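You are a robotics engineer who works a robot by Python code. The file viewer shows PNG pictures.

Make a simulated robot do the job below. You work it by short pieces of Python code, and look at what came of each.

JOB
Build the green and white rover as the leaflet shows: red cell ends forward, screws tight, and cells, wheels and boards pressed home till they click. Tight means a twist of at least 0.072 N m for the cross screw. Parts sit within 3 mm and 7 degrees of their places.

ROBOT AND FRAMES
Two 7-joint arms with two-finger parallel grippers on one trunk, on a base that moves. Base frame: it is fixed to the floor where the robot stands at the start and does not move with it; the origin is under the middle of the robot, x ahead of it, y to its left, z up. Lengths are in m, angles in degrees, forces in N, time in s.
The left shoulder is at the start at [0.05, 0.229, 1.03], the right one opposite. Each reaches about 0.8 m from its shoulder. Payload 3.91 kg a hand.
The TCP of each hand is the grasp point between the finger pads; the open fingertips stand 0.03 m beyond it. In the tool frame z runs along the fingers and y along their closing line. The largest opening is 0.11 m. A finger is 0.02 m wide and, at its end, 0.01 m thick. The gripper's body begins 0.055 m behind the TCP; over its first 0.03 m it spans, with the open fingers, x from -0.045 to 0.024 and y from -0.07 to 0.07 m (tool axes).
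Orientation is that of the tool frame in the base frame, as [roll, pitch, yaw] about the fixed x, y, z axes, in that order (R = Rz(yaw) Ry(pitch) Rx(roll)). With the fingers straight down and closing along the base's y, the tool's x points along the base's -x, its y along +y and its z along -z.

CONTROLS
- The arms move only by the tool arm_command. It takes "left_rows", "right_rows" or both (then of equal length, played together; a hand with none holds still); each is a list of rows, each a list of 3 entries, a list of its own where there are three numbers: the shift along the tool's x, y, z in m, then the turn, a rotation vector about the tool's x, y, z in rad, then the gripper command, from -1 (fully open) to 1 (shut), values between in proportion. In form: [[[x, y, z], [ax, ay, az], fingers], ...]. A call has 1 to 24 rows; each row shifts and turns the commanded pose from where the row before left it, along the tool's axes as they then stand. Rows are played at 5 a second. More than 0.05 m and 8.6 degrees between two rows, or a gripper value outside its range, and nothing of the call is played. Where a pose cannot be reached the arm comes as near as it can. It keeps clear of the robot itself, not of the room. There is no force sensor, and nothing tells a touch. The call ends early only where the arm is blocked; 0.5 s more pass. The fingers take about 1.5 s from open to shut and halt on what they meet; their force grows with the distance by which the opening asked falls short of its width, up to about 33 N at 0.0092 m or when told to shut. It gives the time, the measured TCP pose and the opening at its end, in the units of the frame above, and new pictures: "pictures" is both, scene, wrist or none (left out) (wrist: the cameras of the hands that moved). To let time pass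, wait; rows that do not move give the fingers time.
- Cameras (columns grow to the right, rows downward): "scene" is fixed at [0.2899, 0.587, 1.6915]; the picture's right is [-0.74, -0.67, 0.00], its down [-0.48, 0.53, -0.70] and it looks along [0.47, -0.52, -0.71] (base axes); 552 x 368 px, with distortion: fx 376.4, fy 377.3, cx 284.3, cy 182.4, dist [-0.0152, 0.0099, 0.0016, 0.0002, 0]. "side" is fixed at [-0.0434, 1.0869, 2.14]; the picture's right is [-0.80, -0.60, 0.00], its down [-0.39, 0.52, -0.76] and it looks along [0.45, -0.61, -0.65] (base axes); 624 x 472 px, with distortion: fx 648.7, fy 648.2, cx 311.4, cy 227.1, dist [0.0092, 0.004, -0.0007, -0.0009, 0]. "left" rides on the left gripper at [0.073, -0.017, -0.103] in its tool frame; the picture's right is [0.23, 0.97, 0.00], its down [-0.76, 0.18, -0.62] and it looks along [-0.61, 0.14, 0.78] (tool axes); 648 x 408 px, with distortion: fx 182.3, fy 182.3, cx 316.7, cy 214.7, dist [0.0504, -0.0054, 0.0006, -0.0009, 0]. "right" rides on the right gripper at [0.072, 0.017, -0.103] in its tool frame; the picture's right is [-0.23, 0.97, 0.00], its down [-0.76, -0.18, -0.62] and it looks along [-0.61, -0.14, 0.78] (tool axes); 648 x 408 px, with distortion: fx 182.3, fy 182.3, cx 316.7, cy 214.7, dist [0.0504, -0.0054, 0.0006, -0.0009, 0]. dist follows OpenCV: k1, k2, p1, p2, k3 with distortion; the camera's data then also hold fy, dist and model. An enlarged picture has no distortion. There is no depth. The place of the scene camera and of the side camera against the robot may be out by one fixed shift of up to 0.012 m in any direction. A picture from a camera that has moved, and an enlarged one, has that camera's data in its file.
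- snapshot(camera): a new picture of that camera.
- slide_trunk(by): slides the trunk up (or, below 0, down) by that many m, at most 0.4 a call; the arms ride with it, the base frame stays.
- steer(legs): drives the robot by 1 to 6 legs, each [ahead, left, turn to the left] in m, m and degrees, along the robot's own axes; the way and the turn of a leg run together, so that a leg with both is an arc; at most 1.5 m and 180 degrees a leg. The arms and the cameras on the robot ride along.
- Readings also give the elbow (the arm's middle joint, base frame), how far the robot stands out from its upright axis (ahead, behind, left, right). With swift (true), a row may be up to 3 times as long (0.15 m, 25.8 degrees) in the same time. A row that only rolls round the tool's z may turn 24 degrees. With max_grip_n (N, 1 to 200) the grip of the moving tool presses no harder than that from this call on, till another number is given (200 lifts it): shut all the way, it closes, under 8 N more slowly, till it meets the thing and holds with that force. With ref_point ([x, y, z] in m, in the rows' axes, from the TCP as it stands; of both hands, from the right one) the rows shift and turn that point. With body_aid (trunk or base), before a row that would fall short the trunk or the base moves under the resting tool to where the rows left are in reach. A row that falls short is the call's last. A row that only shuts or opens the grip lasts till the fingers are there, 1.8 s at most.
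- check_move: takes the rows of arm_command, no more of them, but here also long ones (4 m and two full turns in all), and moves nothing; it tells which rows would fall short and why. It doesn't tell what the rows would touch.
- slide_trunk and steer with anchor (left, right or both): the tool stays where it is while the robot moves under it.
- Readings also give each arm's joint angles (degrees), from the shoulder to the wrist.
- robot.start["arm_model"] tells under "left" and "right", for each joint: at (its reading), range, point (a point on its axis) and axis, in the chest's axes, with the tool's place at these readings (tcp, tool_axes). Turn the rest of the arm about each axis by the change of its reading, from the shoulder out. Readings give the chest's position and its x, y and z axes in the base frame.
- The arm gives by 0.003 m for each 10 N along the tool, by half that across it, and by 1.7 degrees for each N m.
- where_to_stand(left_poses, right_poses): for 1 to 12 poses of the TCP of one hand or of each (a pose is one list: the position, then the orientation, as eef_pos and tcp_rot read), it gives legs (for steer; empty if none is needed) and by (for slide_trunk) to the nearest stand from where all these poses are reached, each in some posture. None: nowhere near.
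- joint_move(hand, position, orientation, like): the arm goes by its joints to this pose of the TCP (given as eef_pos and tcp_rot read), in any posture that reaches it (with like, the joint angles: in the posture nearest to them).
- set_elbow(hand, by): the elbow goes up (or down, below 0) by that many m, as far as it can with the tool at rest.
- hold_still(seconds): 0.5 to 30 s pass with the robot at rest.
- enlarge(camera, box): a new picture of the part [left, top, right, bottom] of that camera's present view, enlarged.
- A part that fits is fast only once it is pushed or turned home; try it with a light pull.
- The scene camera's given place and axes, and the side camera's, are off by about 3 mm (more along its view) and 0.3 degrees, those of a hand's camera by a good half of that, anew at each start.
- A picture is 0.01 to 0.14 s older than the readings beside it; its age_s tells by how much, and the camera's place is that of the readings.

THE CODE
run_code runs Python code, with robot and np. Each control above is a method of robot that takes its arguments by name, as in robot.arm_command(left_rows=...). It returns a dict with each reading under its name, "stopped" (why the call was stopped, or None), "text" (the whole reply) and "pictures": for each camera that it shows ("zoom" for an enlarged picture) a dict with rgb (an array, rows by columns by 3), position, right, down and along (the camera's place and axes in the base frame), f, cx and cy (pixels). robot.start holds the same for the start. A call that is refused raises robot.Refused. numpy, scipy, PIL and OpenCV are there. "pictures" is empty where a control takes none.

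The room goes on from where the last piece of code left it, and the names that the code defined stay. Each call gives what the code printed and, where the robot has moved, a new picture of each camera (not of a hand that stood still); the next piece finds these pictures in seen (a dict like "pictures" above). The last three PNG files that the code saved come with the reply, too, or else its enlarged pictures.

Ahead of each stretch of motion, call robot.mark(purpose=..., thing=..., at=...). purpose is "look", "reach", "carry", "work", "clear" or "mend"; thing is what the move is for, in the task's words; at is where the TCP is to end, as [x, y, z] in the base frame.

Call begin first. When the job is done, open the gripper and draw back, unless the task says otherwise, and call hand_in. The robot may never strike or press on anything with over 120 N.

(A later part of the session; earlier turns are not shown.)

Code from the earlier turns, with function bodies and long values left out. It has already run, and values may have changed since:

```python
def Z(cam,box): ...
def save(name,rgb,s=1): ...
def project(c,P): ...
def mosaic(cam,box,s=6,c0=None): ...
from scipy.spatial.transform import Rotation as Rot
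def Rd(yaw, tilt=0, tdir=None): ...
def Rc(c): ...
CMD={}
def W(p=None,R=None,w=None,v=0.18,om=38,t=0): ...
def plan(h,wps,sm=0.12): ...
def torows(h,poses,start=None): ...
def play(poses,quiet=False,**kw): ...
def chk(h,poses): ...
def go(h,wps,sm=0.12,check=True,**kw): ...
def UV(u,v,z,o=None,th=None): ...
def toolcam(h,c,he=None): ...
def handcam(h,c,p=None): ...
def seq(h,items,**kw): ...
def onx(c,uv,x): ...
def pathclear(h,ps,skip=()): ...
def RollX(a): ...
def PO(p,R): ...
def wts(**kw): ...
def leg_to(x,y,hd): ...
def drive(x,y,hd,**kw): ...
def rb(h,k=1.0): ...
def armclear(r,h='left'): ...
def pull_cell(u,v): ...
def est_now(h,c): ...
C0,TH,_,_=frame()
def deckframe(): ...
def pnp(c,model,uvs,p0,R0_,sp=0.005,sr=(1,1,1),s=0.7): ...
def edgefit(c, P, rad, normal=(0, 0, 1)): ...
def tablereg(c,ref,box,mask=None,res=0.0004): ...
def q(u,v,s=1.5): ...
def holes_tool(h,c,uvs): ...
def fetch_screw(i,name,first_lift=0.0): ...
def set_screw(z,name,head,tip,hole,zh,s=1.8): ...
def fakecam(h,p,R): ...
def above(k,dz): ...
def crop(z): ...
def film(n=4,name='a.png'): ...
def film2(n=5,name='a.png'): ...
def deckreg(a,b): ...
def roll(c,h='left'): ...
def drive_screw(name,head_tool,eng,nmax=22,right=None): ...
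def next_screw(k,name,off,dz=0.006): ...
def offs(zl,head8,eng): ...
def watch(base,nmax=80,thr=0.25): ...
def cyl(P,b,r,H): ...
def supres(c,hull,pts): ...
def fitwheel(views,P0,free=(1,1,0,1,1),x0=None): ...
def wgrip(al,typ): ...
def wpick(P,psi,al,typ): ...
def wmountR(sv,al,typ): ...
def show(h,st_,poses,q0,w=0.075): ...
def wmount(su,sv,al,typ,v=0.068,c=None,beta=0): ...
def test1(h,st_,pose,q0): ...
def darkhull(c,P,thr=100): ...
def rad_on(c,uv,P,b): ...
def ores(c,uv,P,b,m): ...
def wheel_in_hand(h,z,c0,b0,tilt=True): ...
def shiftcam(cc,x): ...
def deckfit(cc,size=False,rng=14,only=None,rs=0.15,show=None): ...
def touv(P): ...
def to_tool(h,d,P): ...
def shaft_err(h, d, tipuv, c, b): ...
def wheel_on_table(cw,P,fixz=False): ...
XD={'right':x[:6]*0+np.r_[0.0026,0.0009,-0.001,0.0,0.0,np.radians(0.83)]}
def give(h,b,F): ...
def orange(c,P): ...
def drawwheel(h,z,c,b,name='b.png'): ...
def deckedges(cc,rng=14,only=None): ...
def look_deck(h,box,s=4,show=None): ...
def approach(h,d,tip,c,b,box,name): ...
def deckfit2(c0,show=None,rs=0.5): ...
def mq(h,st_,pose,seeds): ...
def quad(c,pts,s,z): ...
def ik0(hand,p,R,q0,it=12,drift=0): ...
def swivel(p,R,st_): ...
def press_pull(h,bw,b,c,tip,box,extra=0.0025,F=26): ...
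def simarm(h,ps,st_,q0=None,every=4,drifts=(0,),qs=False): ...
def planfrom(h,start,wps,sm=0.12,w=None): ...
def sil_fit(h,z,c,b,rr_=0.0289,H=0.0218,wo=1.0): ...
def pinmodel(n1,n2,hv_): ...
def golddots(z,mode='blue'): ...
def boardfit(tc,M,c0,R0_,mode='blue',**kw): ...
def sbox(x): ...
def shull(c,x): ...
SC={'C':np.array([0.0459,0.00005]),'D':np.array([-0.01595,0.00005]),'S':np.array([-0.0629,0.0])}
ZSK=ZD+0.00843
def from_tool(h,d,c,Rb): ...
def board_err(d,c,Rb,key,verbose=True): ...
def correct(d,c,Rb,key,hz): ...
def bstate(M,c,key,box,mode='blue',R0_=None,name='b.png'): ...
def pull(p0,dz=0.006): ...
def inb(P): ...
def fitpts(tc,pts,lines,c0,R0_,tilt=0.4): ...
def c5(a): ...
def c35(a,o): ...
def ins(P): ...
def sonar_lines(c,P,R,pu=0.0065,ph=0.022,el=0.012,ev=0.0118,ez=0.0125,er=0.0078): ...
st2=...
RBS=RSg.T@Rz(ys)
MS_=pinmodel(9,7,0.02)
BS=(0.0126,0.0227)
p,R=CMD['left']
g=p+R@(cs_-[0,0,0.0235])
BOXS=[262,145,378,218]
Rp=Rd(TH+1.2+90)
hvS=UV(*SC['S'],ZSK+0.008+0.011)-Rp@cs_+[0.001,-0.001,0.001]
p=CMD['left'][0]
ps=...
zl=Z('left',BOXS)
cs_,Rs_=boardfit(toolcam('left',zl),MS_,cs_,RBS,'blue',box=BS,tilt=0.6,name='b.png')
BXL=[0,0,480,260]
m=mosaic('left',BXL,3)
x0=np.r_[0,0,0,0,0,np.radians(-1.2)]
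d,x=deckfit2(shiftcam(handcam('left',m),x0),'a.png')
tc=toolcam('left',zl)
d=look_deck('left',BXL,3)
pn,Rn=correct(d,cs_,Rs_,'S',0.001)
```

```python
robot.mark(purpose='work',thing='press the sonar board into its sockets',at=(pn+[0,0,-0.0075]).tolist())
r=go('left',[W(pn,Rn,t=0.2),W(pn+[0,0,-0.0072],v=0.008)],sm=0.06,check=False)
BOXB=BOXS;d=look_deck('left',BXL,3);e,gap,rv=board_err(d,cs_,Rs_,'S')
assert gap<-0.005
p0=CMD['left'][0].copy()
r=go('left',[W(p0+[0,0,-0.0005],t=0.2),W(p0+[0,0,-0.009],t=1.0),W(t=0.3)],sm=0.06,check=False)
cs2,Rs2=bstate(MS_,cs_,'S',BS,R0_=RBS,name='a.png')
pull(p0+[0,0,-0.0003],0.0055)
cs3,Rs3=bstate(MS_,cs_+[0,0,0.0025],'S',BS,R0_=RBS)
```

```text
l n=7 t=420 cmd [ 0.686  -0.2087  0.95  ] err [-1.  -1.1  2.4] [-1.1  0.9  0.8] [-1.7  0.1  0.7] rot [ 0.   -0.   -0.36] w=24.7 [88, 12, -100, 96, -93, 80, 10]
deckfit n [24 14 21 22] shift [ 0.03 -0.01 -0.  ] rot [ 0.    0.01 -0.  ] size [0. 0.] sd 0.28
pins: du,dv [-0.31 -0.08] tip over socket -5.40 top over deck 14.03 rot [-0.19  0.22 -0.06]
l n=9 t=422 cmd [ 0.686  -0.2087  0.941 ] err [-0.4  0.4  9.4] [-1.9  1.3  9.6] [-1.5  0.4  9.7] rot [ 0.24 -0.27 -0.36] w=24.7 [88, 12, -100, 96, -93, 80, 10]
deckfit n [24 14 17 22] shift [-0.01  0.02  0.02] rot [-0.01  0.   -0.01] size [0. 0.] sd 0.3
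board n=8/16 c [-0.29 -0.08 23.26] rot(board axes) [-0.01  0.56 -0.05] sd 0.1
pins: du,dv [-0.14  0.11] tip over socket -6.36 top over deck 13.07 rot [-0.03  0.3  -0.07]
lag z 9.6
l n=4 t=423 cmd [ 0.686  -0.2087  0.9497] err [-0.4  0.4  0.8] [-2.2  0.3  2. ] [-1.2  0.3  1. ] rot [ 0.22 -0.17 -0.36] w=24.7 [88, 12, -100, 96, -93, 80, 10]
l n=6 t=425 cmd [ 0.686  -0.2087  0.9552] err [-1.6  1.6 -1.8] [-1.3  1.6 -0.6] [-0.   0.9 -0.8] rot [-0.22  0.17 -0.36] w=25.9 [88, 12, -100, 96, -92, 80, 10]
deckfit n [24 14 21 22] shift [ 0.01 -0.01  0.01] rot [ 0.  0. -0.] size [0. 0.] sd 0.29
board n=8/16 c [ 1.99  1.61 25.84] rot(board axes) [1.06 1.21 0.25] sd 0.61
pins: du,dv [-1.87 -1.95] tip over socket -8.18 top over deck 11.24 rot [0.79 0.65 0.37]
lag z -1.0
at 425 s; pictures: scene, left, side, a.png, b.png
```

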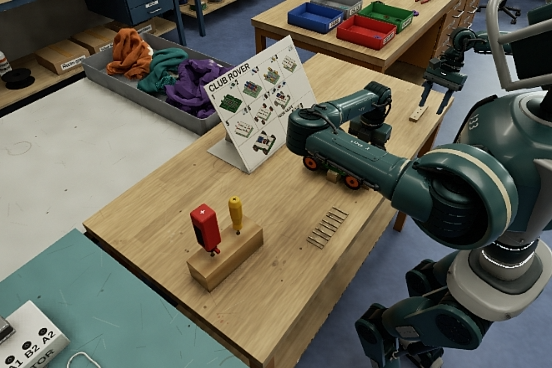

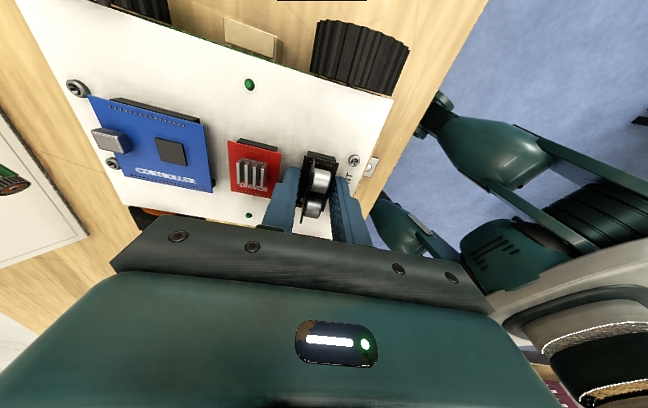

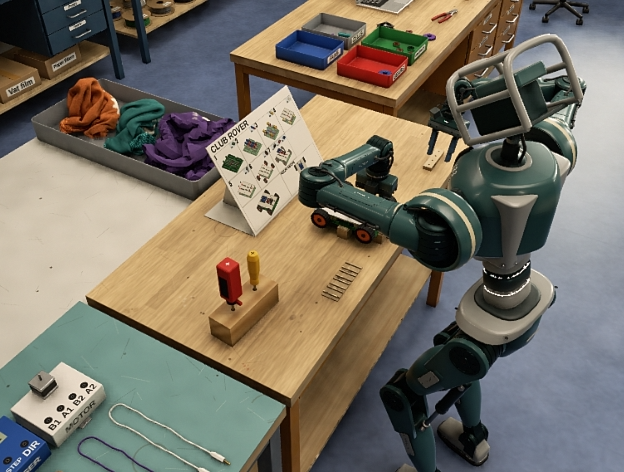

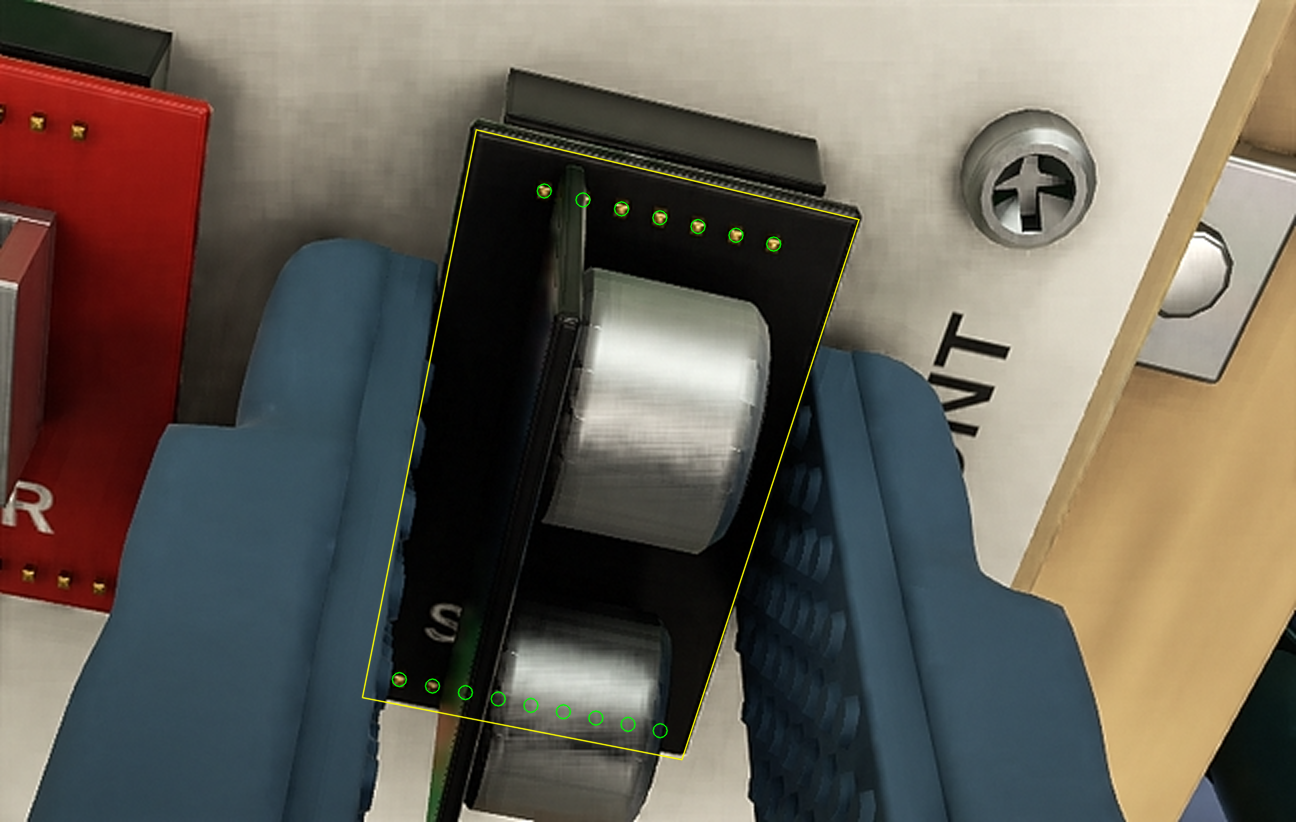

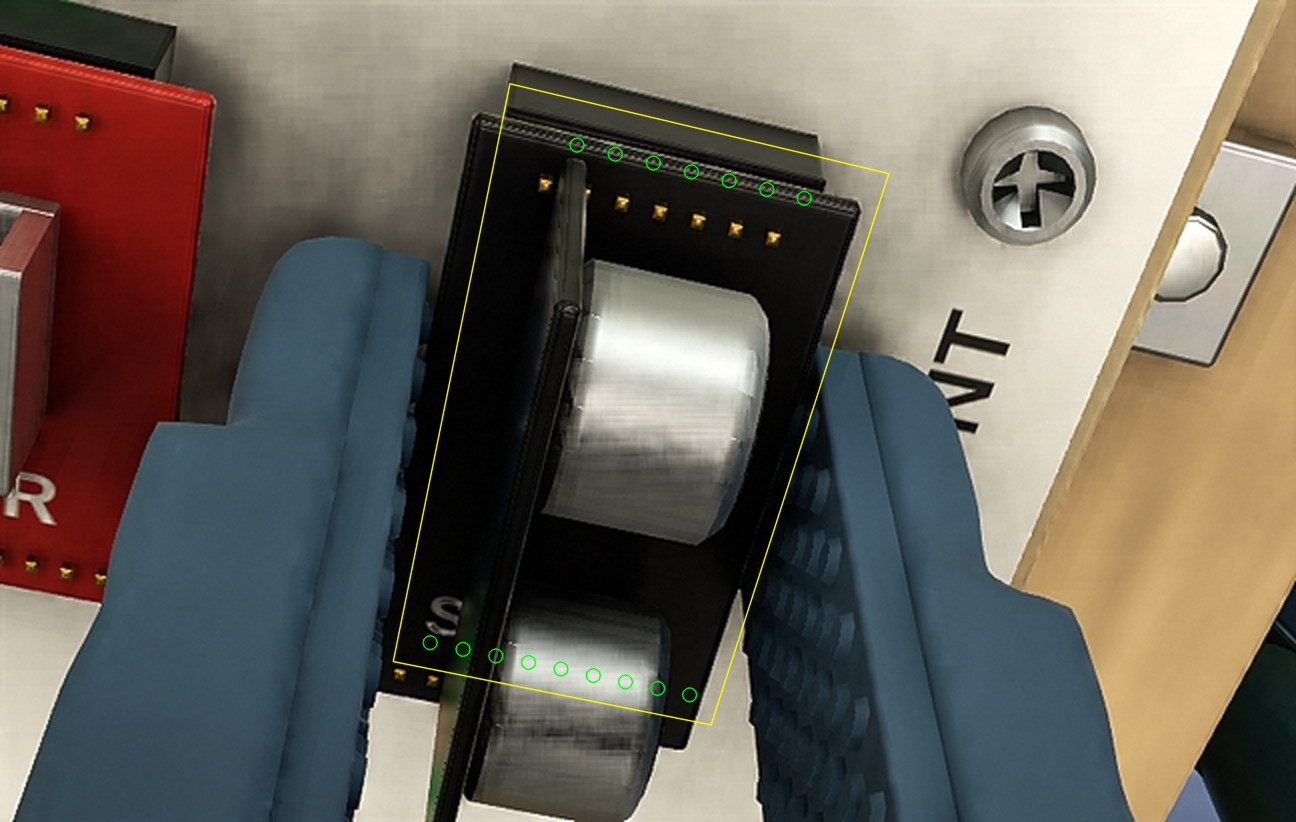

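```python
import inspect
print(CMD)
print(MS_)
z=robot.enlarge(camera='left',box=BOXS)['pictures']['zoom']
print(z['rgb'].shape)
from PIL import Image
im=Image.fromarray(z['rgb']); im.resize((im.width*2,im.height*2),Image.LANCZOS).save('s_final.png')
```

```text
{'left': (array([ 0.686 , -0.2087,  0.9552]), array([[ 0.1315, -0.9913,  0.    ],
       [-0.9913, -0.1315, -0.    ],
       [ 0.    ,  0.    , -1.    ]])), 'right': (array([ 0.6171, -0.4663,  1.0293]), array([[ 0.0263,  0.9995,  0.0148],
       [ 0.94  , -0.0298,  0.3397],
       [ 0.34  ,  0.005 , -0.9404]]))}
[[-0.0102  0.02    0.0005]
 [-0.0076  0.02    0.0005]
 [-0.0051  0.02    0.0005]
 [-0.0025  0.02    0.0005]
 [ 0.      0.02    0.0005]
 [ 0.0025  0.02    0.0005]
 [ 0.0051  0.02    0.0005]
 [ 0.0076  0.02    0.0005]
 [ 0.0102  0.02    0.0005]
 [-0.0076 -0.02    0.0005]
 [-0.0051 -0.02    0.0005]
 [-0.0025 -0.02    0.0005]
 [ 0.     -0.02    0.0005]
 [ 0.0025 -0.02    0.0005]
 [ 0.0051 -0.02    0.0005]
 [ 0.0076 -0.02    0.0005]]
(411, 648, 3)
at 425 s; pictures: s_final.png
```

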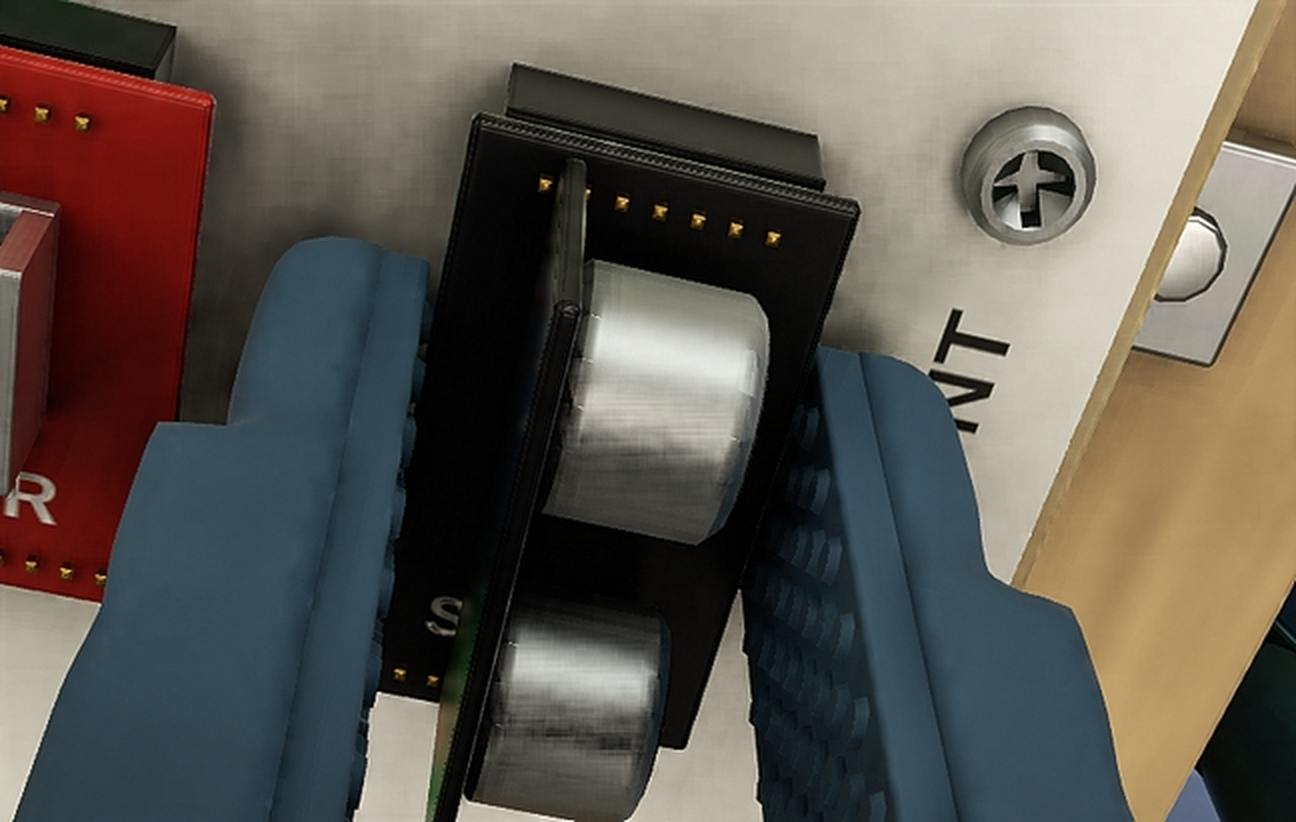

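```python
tc=toolcam('left',z)
near=[(545,183),None,(622,203),(660,212),(698,221),(736,230),(773,239)]
far=[(400,675),(433,681)]
res=[]
for order in (1,-1):
    nm=MS_[9:][::order]; fm=MS_[:9][::order]
    pts=[(m,(np.array(u)+0.5)/2-0.5) for m,u in zip(nm,near) if u is not None]+[(m,(np.array(u)+0.5)/2-0.5) for m,u in zip(fm,far)]
    print(order, project(tc,cs_+np.array([p[0] for p in pts])@RBS.T).round(0)*2)
    c_,R_=fitpts(tc,pts,[],cs_,RBS); res.append((c_,R_))
d=look_deck('left',BXL,3)
for c_,R_ in res: board_err(d,c_,R_,'S')
```

```text
1 [[772. 242.]
 [696. 226.]
 [658. 216.]
 [620. 208.]
 [582. 200.]
 [542. 190.]
 [660. 728.]
 [628. 722.]]
c [-4.53 -3.37 34.34] rot [ 11.86 -79.13 -41.51] [ 116.9   57.2   49.4   24.2   16.4    8.4  -16.4   -7.6  -49.1  -23.9  -80.6  -40.4    3.5   -3.4  -28.9   -9.1   29.7 -197.8]
-1 [[542. 190.]
 [620. 208.]
 [658. 216.]
 [696. 226.]
 [734. 234.]
 [772. 242.]
 [398. 680.]
 [432. 686.]]
c [-0.17 -0.07 23.76] rot [ 0.2   0.41 -0.08] [-0.1  2.2 -0.1  0.   0.1 -0.1  0.1 -0.3 -0.  -0.6  0.6 -0.9 -0.4 -0.4 -0.3  0.1  0.5  1. ]
deckfit n [24 14 21 22] shift [-0.01  0.01  0.01] rot [-0.  0. -0.] size [0. 0.] sd 0.3
pins: du,dv [13.66  1.4 ] tip over socket -7.86 top over deck 2.77 rot [ 11.95 -79.73 -41.21]
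pins: du,dv [-0.06  0.06] tip over socket -6.10 top over deck 13.33 rot [-0.06 -0.15  0.04]
at 425 s; pictures: 1258_zoom.png, 1259_zoom.png, 1260_zoom.png
```

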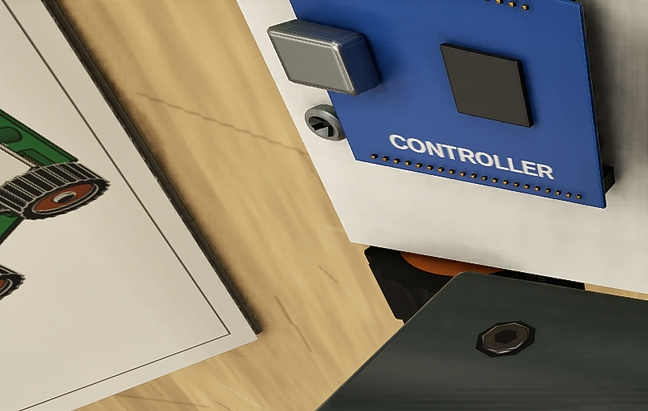

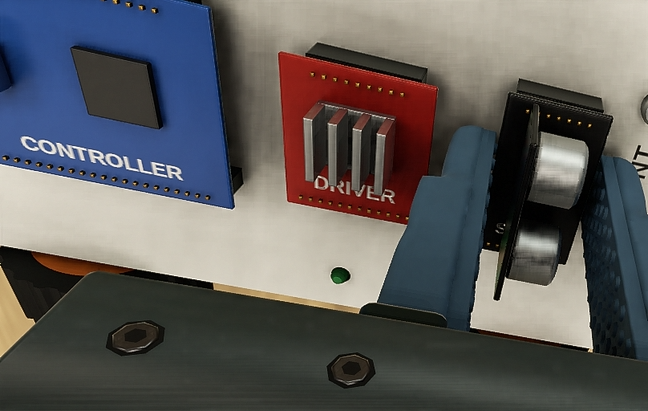

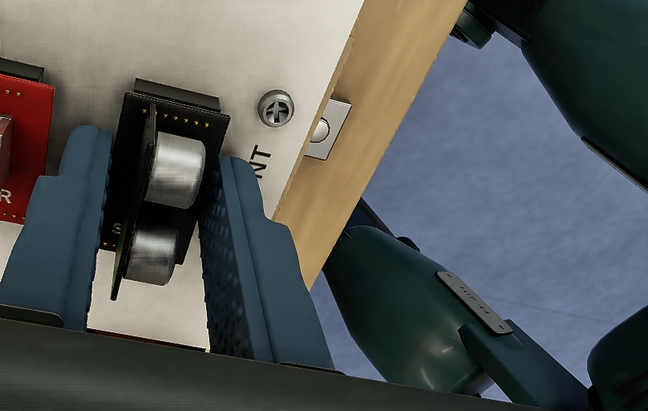

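```python
print(cs_)
pL,RLm=CMD['left']
endp=np.array([0.62,-0.02,1.09])
robot.mark(purpose='clear',thing='sonar board',at=endp.tolist())
r=play({'left':[(pL+[0,0,-0.001],RLm,0.031)]},max_grip_n=200)
z=Z('left',BOXS)
im=Image.fromarray(z['rgb']); im.resize((im.width*2,im.height*2),Image.LANCZOS).save('s_final.png')
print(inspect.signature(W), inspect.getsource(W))
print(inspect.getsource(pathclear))
```

```text
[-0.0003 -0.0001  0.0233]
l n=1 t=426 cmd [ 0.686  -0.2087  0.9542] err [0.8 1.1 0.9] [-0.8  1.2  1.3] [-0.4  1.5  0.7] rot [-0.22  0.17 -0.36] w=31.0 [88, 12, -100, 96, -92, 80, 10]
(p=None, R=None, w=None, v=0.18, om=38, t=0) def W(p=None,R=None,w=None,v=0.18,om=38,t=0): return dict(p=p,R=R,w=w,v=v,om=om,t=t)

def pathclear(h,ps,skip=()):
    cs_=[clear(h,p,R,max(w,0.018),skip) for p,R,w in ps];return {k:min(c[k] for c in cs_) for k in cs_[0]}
at 426 s; pictures: scene, left, side, s_final.png
```

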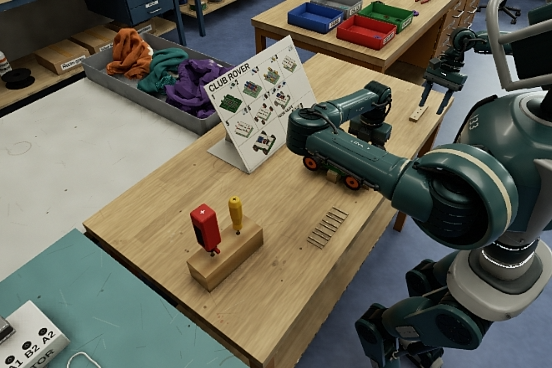

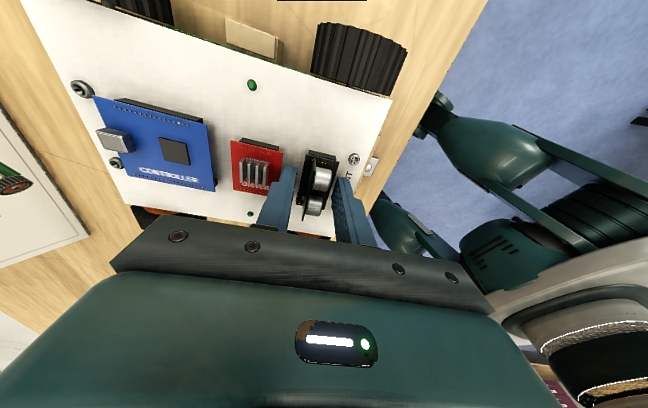

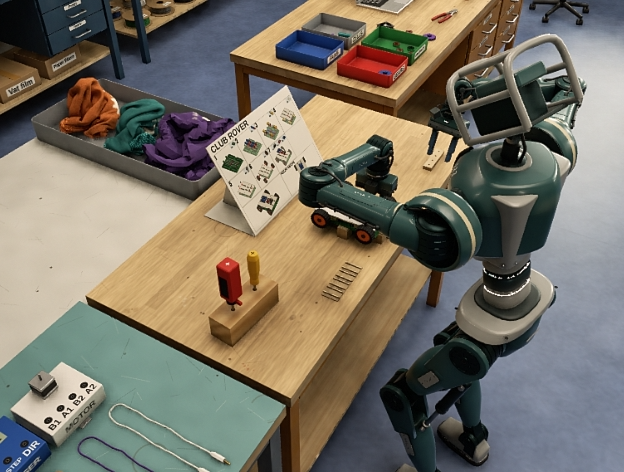

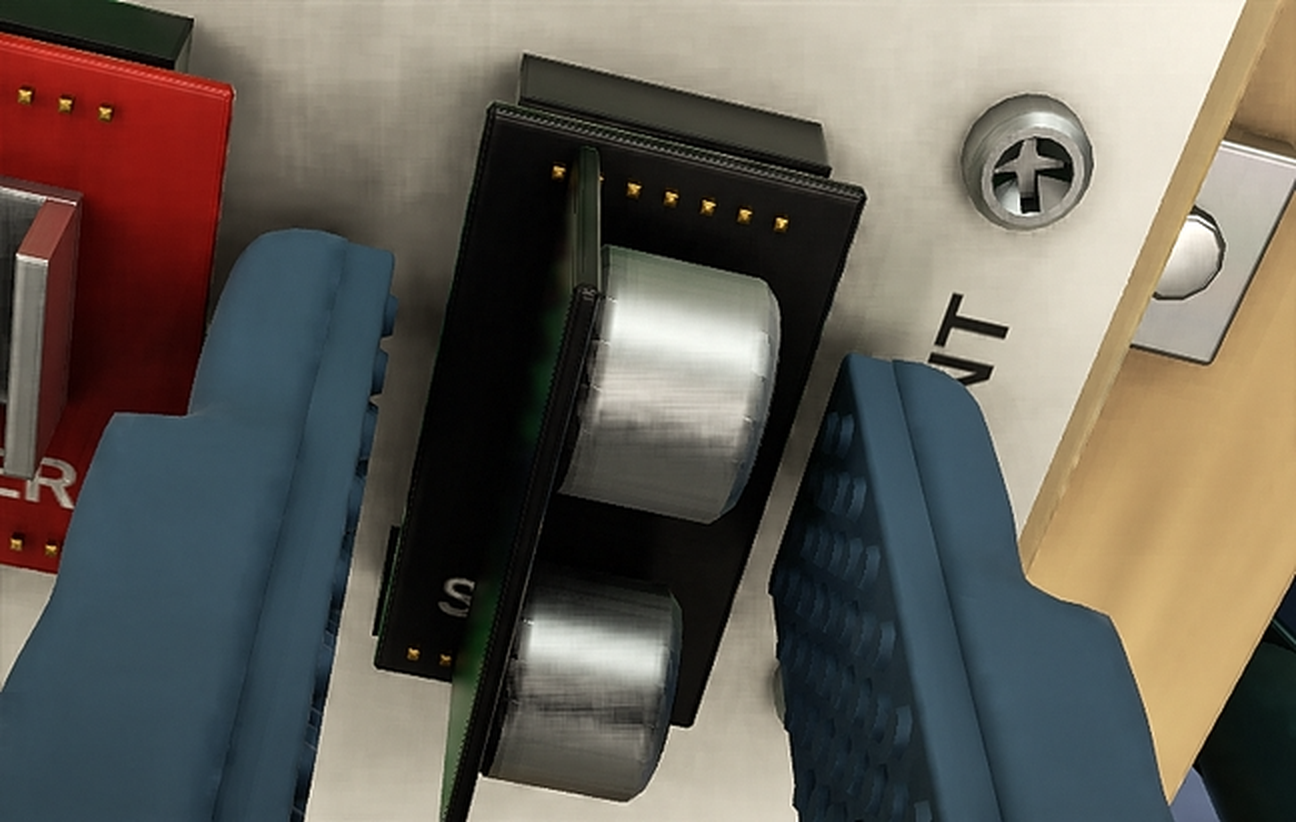

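```python
tc=toolcam('left',z)
near=[(557,172),None,(633,190),(670,198),(708,207),(744,215),(781,224)]
far=[(413,654),(445,660)]
nm=MS_[9:][::-1]; fm=MS_[:9][::-1]
pts=[(m,(np.array(u)+0.5)/2-0.5) for m,u in zip(nm,near) if u is not None]+[(m,(np.array(u)+0.5)/2-0.5) for m,u in zip(fm,far)]
c_,R_=fitpts(tc,pts,[],cs_,RBS)
d=look_deck('left',BXL,3); board_err(d,c_,R_,'S')
pL,RLm=CMD['left']
wps=[W(pL+[0,0,0.045],v=0.10),W(pL+[-0.005,0.02,0.085],w=0.05,v=0.16),W([0.60,0.03,1.085],Rd(TH+70),0.07,v=0.2)]
ps=plan('left',wps)
print(len(ps)); 
for p,R,w in ps: print(((p-pL)*1e3).round(1),round(w*1e3,1))
print(pathclear('left',ps))
print(simarm('left',ps,st2))
print(robot.check_move(left_rows=torows('left',ps))['text'])
```

```text
c [-0.41  0.73 27.09] rot [-0.04  0.03 -0.1 ] [ 0.4  0.3 -0.2 -0.4  0.2  0.2 -0.7 -0.2  0.3  0.3  0.1 -0.2 -0.3 -0.1  0.2  0.1 -0.1  0.1]
deckfit n [24 15 20 22] shift [ 0.01 -0.01  0.01] rot [ 0.  0. -0.] size [0. 0.] sd 0.27
pins: du,dv [-0.11 -0.09] tip over socket -5.95 top over deck 13.48 rot [-0.33  0.16  0.06]
12
[ 0.  -0.   4.2] 31.0
[ 0.  -0.  19.6] 31.0
[-0.3  1.  39.7] 32.0
[-2.3  9.2 63. ] 39.6
[-8.3 28.3 83.7] 49.3
[-20.   60.4  93.5] 53.7
[-32.9  95.3 100.8] 56.9
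[-45.8 130.3 108.1] 60.1
[-58.8 165.2 115.4] 63.3
[-72.4 201.9 123.1] 66.6
[-83.  230.8 129.2] 69.3
[-86.  238.7 130.8] 70.0
{'leaflet': 264, 'red': 261, 'yellow': 207, 'block': 225, 'table': 79, 'rover': 12, 'stand': 270}
  min (154, 'red') [158, 173, 155, 187] err 0.0 end [102, 62, -88, 140, -76, 94, -17] [0.56 0.33 1.25] margins [68, 35, 47, 4, 71, 21, 155]
[102.4001  62.4219 -87.9958 140.1999 -76.3061  93.8559 -17.1902]
every row is in reach
at 426 s; pictures: scene, side, 1270_zoom.png, 1271_zoom.png, 1272_zoom.png
```

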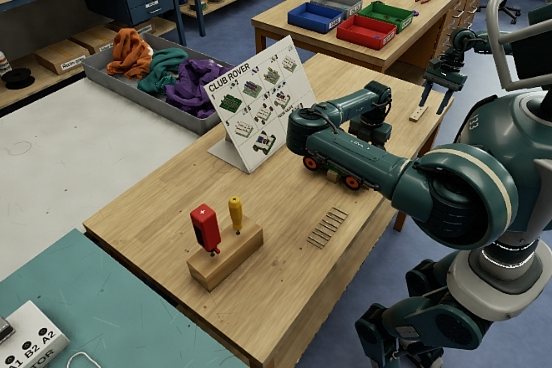

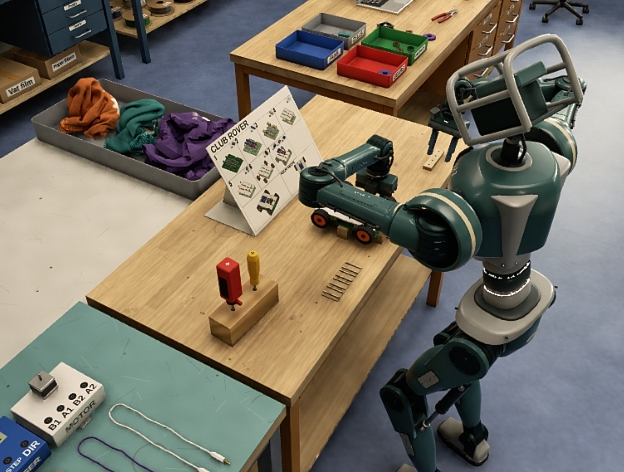

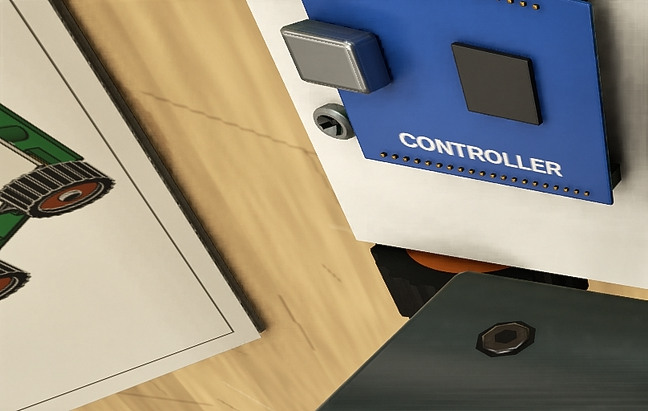

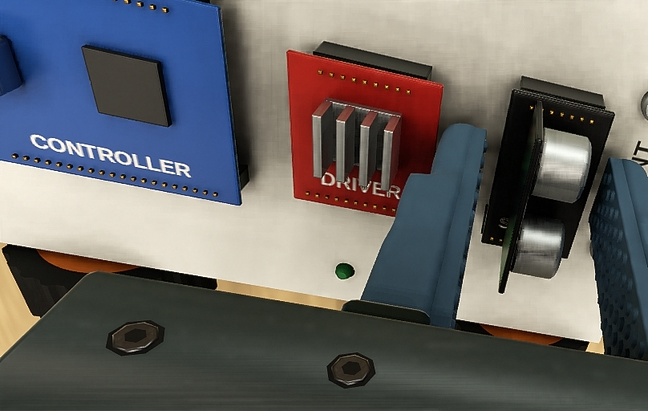

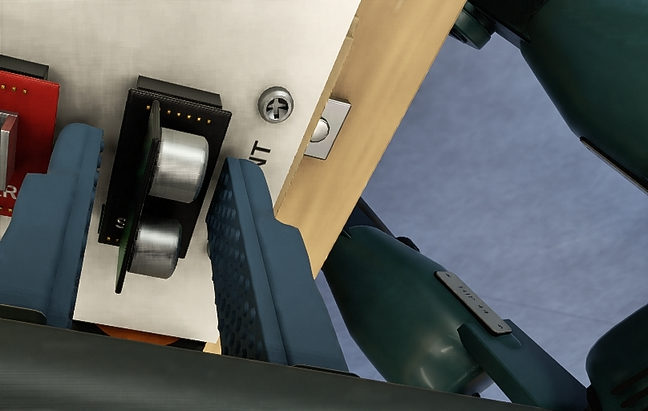

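```python
m=mosaic('left',BXL,3); hc=shiftcam(handcam('left',m),XD['left'])
d,x=deckfit2(hc,None)
print('deck correction',x[:3]*1e3,np.degrees(x[3:6]))
print((d['position']-hc['position'])*1e3, np.degrees(Rot.from_matrix(Rc(d)@Rc(hc).T).as_rotvec()))
print(XD['left'][:3]*1e3,np.degrees(XD['left'][3:]))
h0=handcam('left',m)
print((d['position']-h0['position'])*1e3, np.degrees(Rot.from_matrix(Rc(d)@Rc(h0).T).as_rotvec()))
```

```text
deckfit n [24 15 20 22] shift [0.   0.   0.01] rot [ 0.  0. -0.] size [0. 0.] sd 0.27
deck correction [ 0.0407 -0.1161 -0.7207] [-0.0191 -0.0275  0.1918]
[ 0.0407 -0.1161 -0.7207] [-0.0191 -0.0275  0.1918]
[-1.3522  0.5066 -0.0042] [-0.0869  0.005  -1.0474]
[-1.3115  0.3905 -0.7249] [-0.1058 -0.0229 -0.8556]
at 426 s; pictures: 1281_zoom.png, 1282_zoom.png, 1283_zoom.png
```

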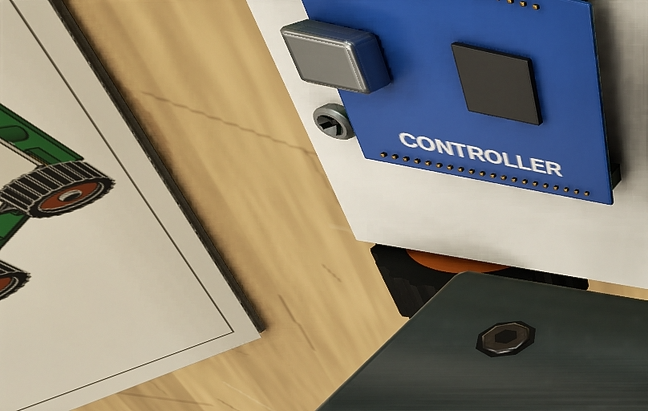

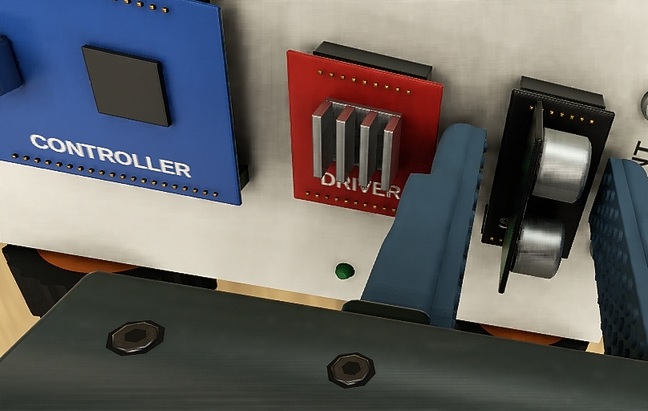

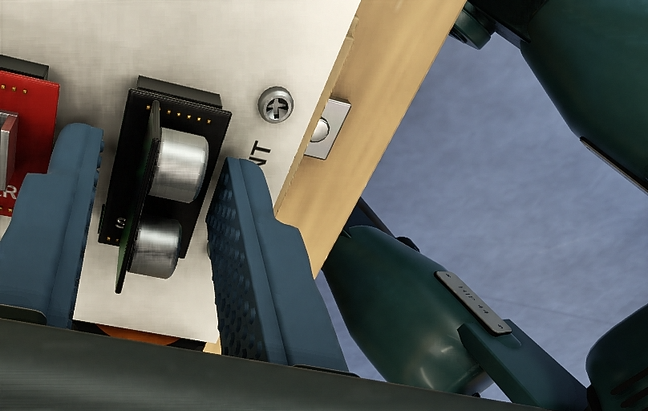

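```python
for e,yaw in (([0.62,0.20,1.06],TH+50),([0.60,0.24,1.04],TH+40),([0.64,0.14,1.08],TH+70),([0.58,0.28,1.02],TH+40),([0.60,0.24,1.04],TH+91)):
    wps=[W(pL+[0,0,0.05],v=0.10),W(pL+[-0.005,0.02,0.085],w=0.05,v=0.16),W(e,Rd(yaw),0.08,v=0.2)]
    ps=plan('left',wps)
    print(e,yaw,len(ps),pathclear('left',ps)); simarm('left',ps,st2)
    print(robot.check_move(left_rows=torows('left',ps))['text'])
```

```text
[0.62, 0.2, 1.06] 56.22079554718096 16 {'leaflet': 264, 'red': 113, 'yellow': 89, 'block': 127, 'table': 80, 'rover': 12, 'stand': 270}
  min (146, 'red') [158, 173, 147, 190, 178] err 0.0 end [101, 97, -92, 134, -85, 97, -79] [0.4  0.4  1.21] margins [69, 35, 47, 8, 71, 18, 93]
every row is in reach
[0.6, 0.24, 1.04] 46.22079554718096 17 {'leaflet': 264, 'red': 99, 'yellow': 89, 'block': 120, 'table': 80, 'rover': 12, 'stand': 270}
  min (143, 'red') [158, 172, 144, 188, 161, 161] err 0.0 end [99, 107, -94, 134, -89, 95, -98] [0.34 0.4  1.2 ] margins [71, 35, 47, 6, 71, 20, 74]
every row is in reach
[0.64, 0.14, 1.08] 76.22079554718097 14 {'leaflet': 265, 'red': 147, 'yellow': 103, 'block': 145, 'table': 80, 'rover': 13, 'stand': 270}
  min (148, 'red') [158, 172, 153, 196, 196] err 0.0 end [102, 83, -90, 133, -81, 98, -46] [0.47 0.38 1.23] margins [68, 35, 47, 11, 71, 17, 126]
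every row is in reach
[0.58, 0.28, 1.02] 46.22079554718096 18 {'leaflet': 265, 'red': 95, 'yellow': 89, 'block': 115, 'table': 80, 'rover': 13, 'stand': 270}
  min (141, 'red') [158, 172, 143, 183, 154, 154] err 0.0 end [97, 115, -96, 132, -92, 92, -109] [0.3  0.39 1.2 ] margins [73, 32, 47, 4, 71, 23, 63]
every row is in reach
[0.6, 0.24, 1.04] 97.22079554718097 17 {'leaflet': 264, 'red': 94, 'yellow': 87, 'block': 115, 'table': 80, 'rover': 12, 'stand': 270}
  min (144, 'red') [158, 172, 146, 188, 161, 161] err 0.0 end [100, 107, -95, 134, -89, 95, -47] [0.34 0.4  1.2 ] margins [70, 35, 47, 6, 71, 20, 125]
every row is in reach
at 426 s; pictures: scene, side
```

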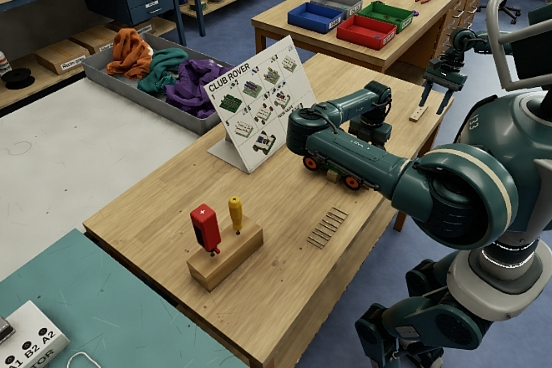

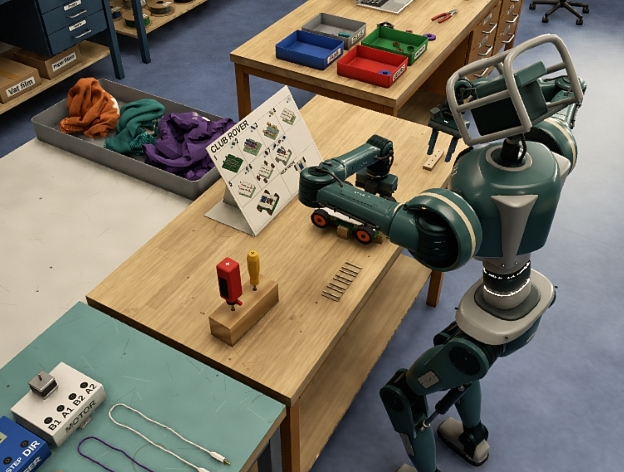

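```python
e=[0.645,-0.185,1.10]
wps=[W(pL+[0,0,0.052],v=0.10),W(e,None,0.08,v=0.18)]
ps=plan('left',wps)
print(len(ps),pathclear('left',ps)); simarm('left',ps,st2)
for p,R,w in ps: print(((p-pL)*1e3).round(1),round(w*1e3,1))
t=robot.check_move(left_rows=torows('left',ps))['text'];print(t)
assert 'every row' in t
robot.mark(purpose='clear',thing='sonar board',at=e)
r=play({'left':ps})
```

```text
8 {'leaflet': 264, 'red': 444, 'yellow': 377, 'block': 356, 'table': 79, 'rover': 12, 'stand': 270}
  min (158, 'yellow') [158, 184, 205] err 0.0 end [102, 17, -88, 107, -78, 92, 16] [0.67 0.11 1.28] margins [68, 35, 47, 37, 71, 23, 156]
[ 0.  -0.   3.8] 31.0
[ 0. -0. 19.] 31.0
[-0.1  0.  37. ] 31.1
[-4.2  2.4 59.6] 36.1
[-15.3   8.8  87. ] 49.3
[-27.8  16.1 115.6] 64.2
[-38.3  22.2 139.8] 76.8
[-41.   23.7 145.8] 80.0
every row is in reach
l n=8 t=428 cmd [ 0.645 -0.185  1.1  ] err [-1.1 -0.4  1.7] [-2.   0.6  1.2] [0.1 0.  1.9] rot [-0.09 -0.11  0.24] w=80.1 [103, 17, -88, 107, -77, 92, 17]
at 428 s; pictures: scene, left, side
```

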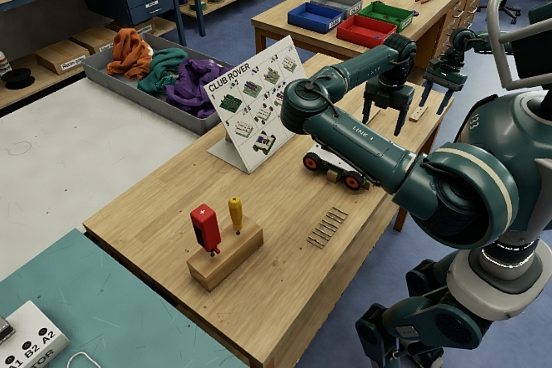

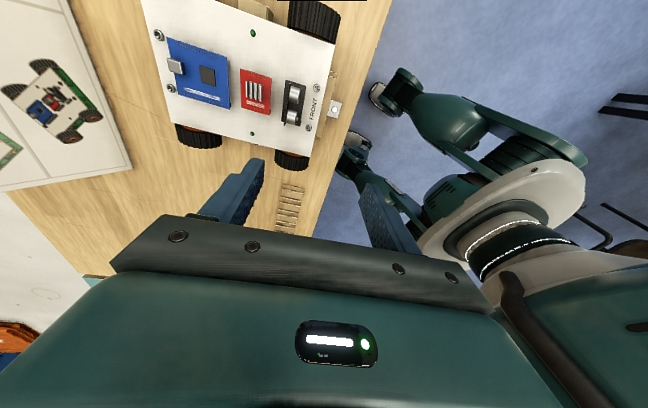

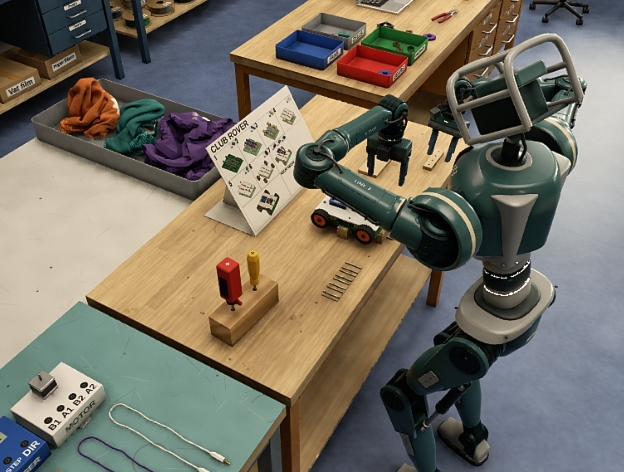

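```python
def up2(z,n,s=2):
    im=Image.fromarray(z['rgb']); im.resize((im.width*s,im.height*s),Image.LANCZOS).save(n)
up2(Z('left',[130,0,360,180]),'f1.png')
up2(Z('right',[0,0,648,408]),'f2.png')
up2(Z('side',[200,80,330,240]),'f3.png')
```

```text
at 428 s; pictures: f1.png, f2.png, f3.png
```

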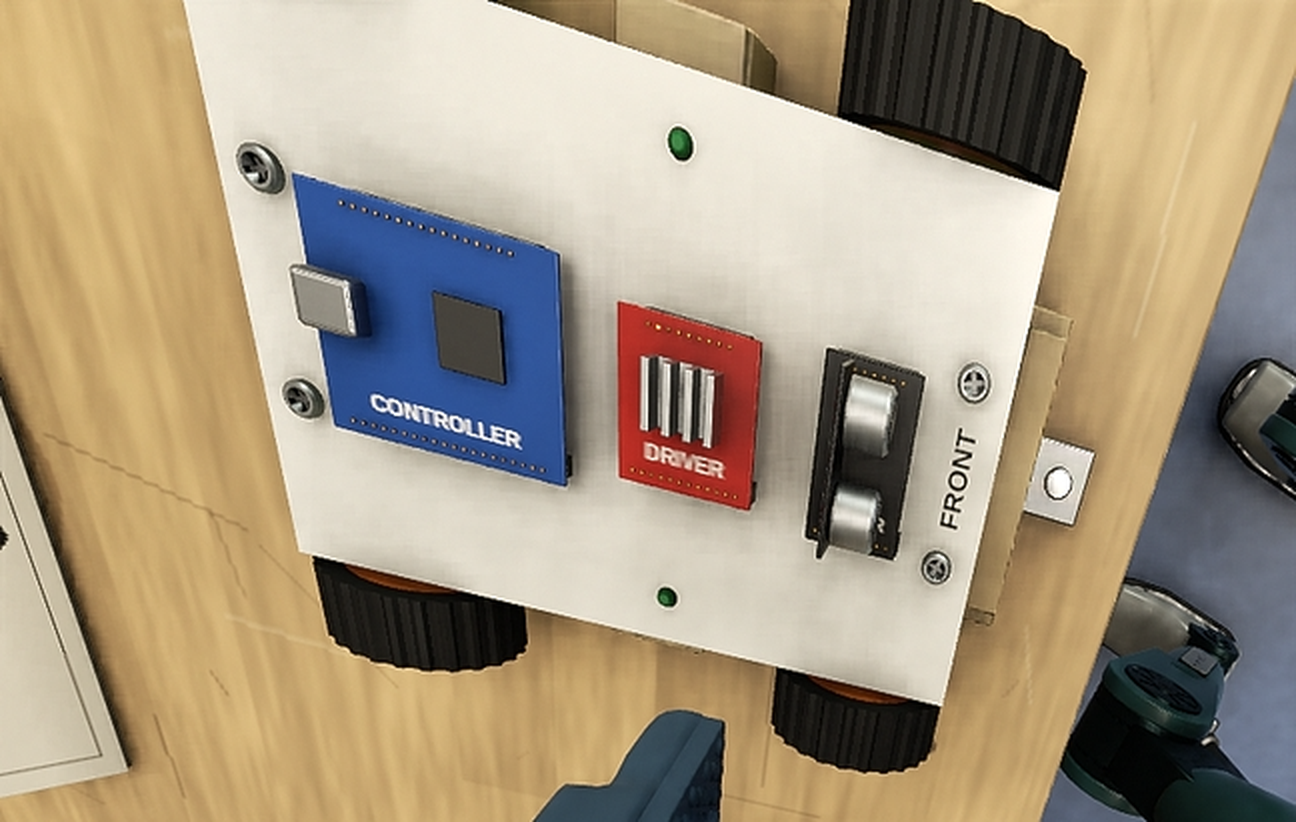

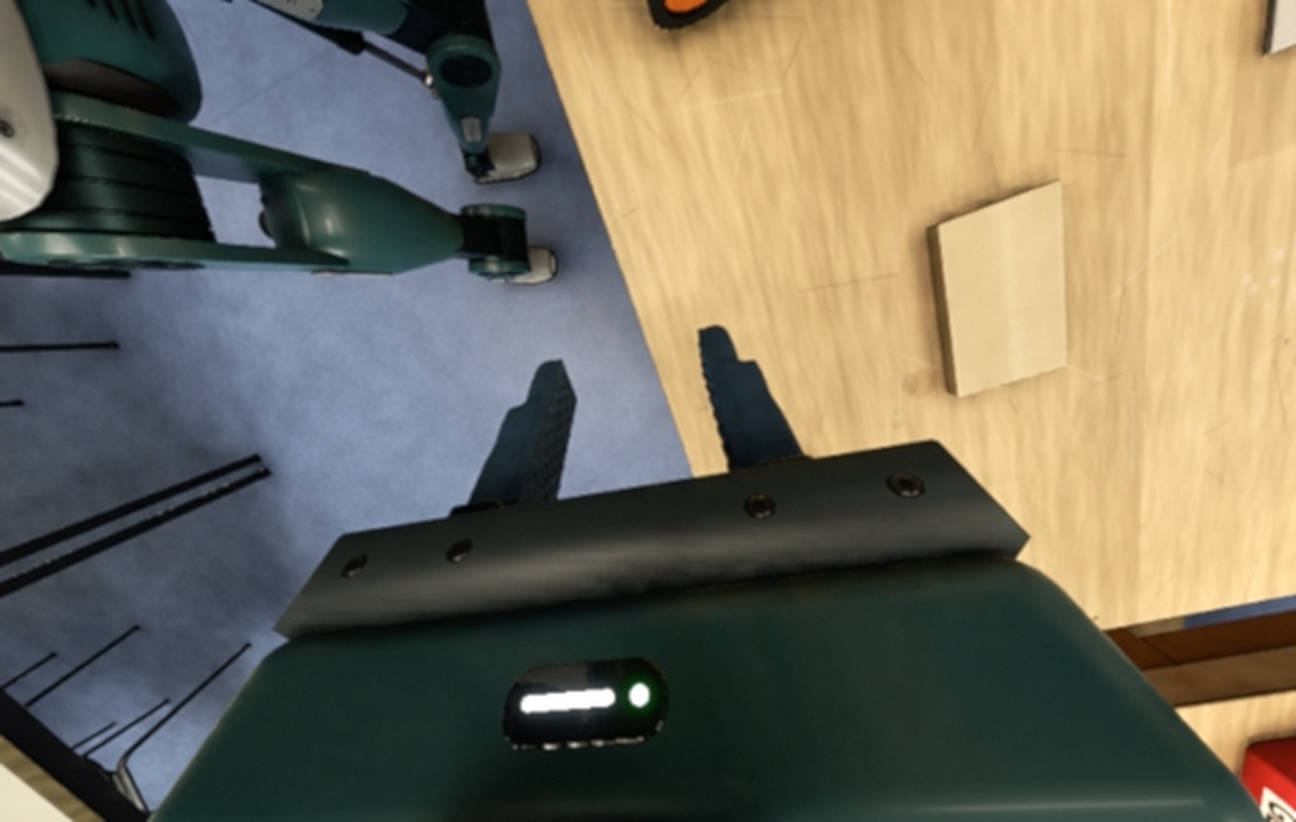

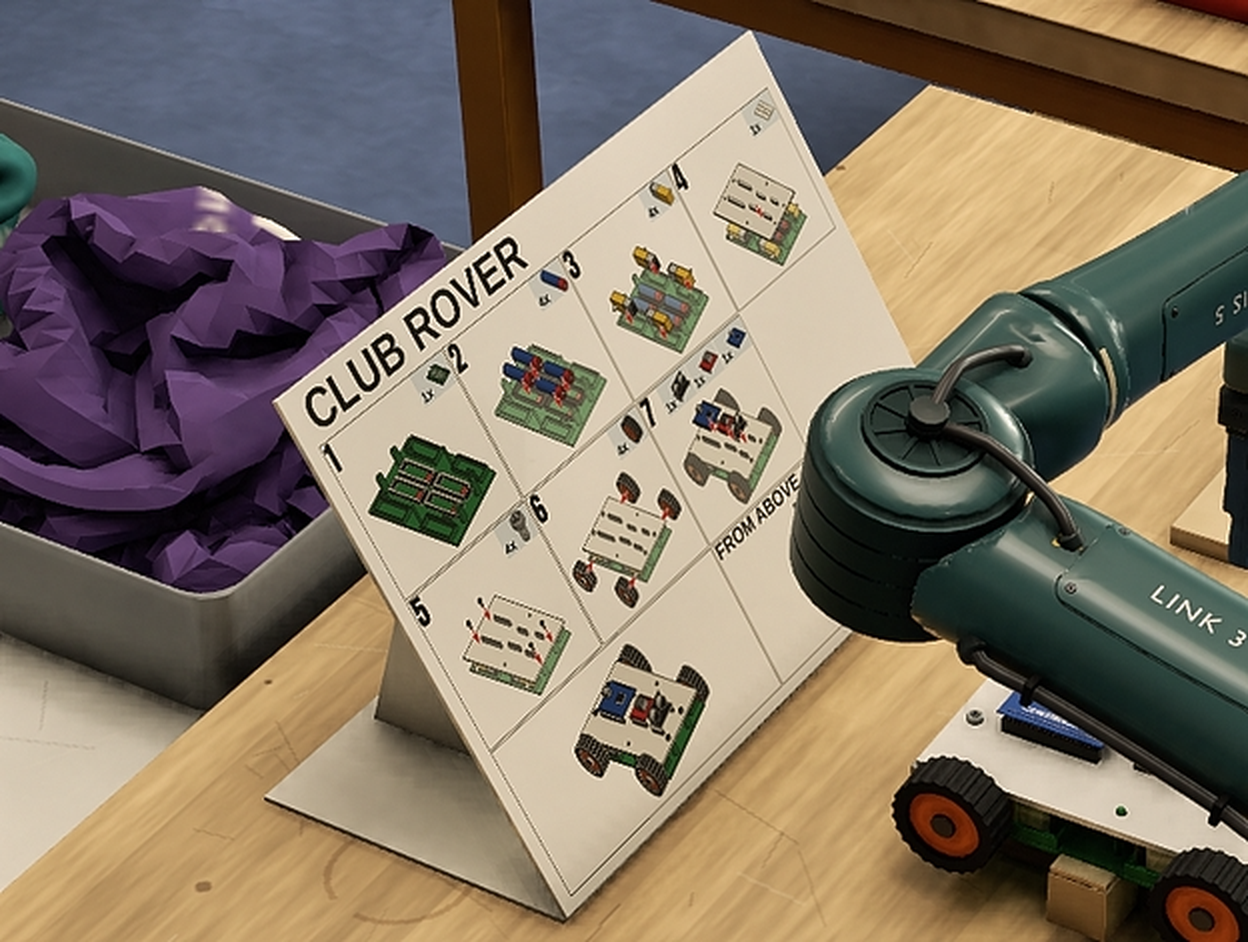

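```python
a=robot.start['pictures']; 
s1=robot.snapshot(camera='side')['pictures']['side']['rgb']; s0=a['side']['rgb']
c1=robot.snapshot(camera='scene')['pictures']['scene']['rgb']; c0=a['scene']['rgb']
Image.fromarray(np.concatenate([s0,s1],1)).resize((624*3,int(472*1.5)),Image.LANCZOS).save('g1.png')
up2(Z('side',[295,175,405,260]),'g2.png')
up2(Z('left',[0,30,130,175]),'g3.png')
```

```text
at 428 s; pictures: g1.png, g2.png, g3.png
```

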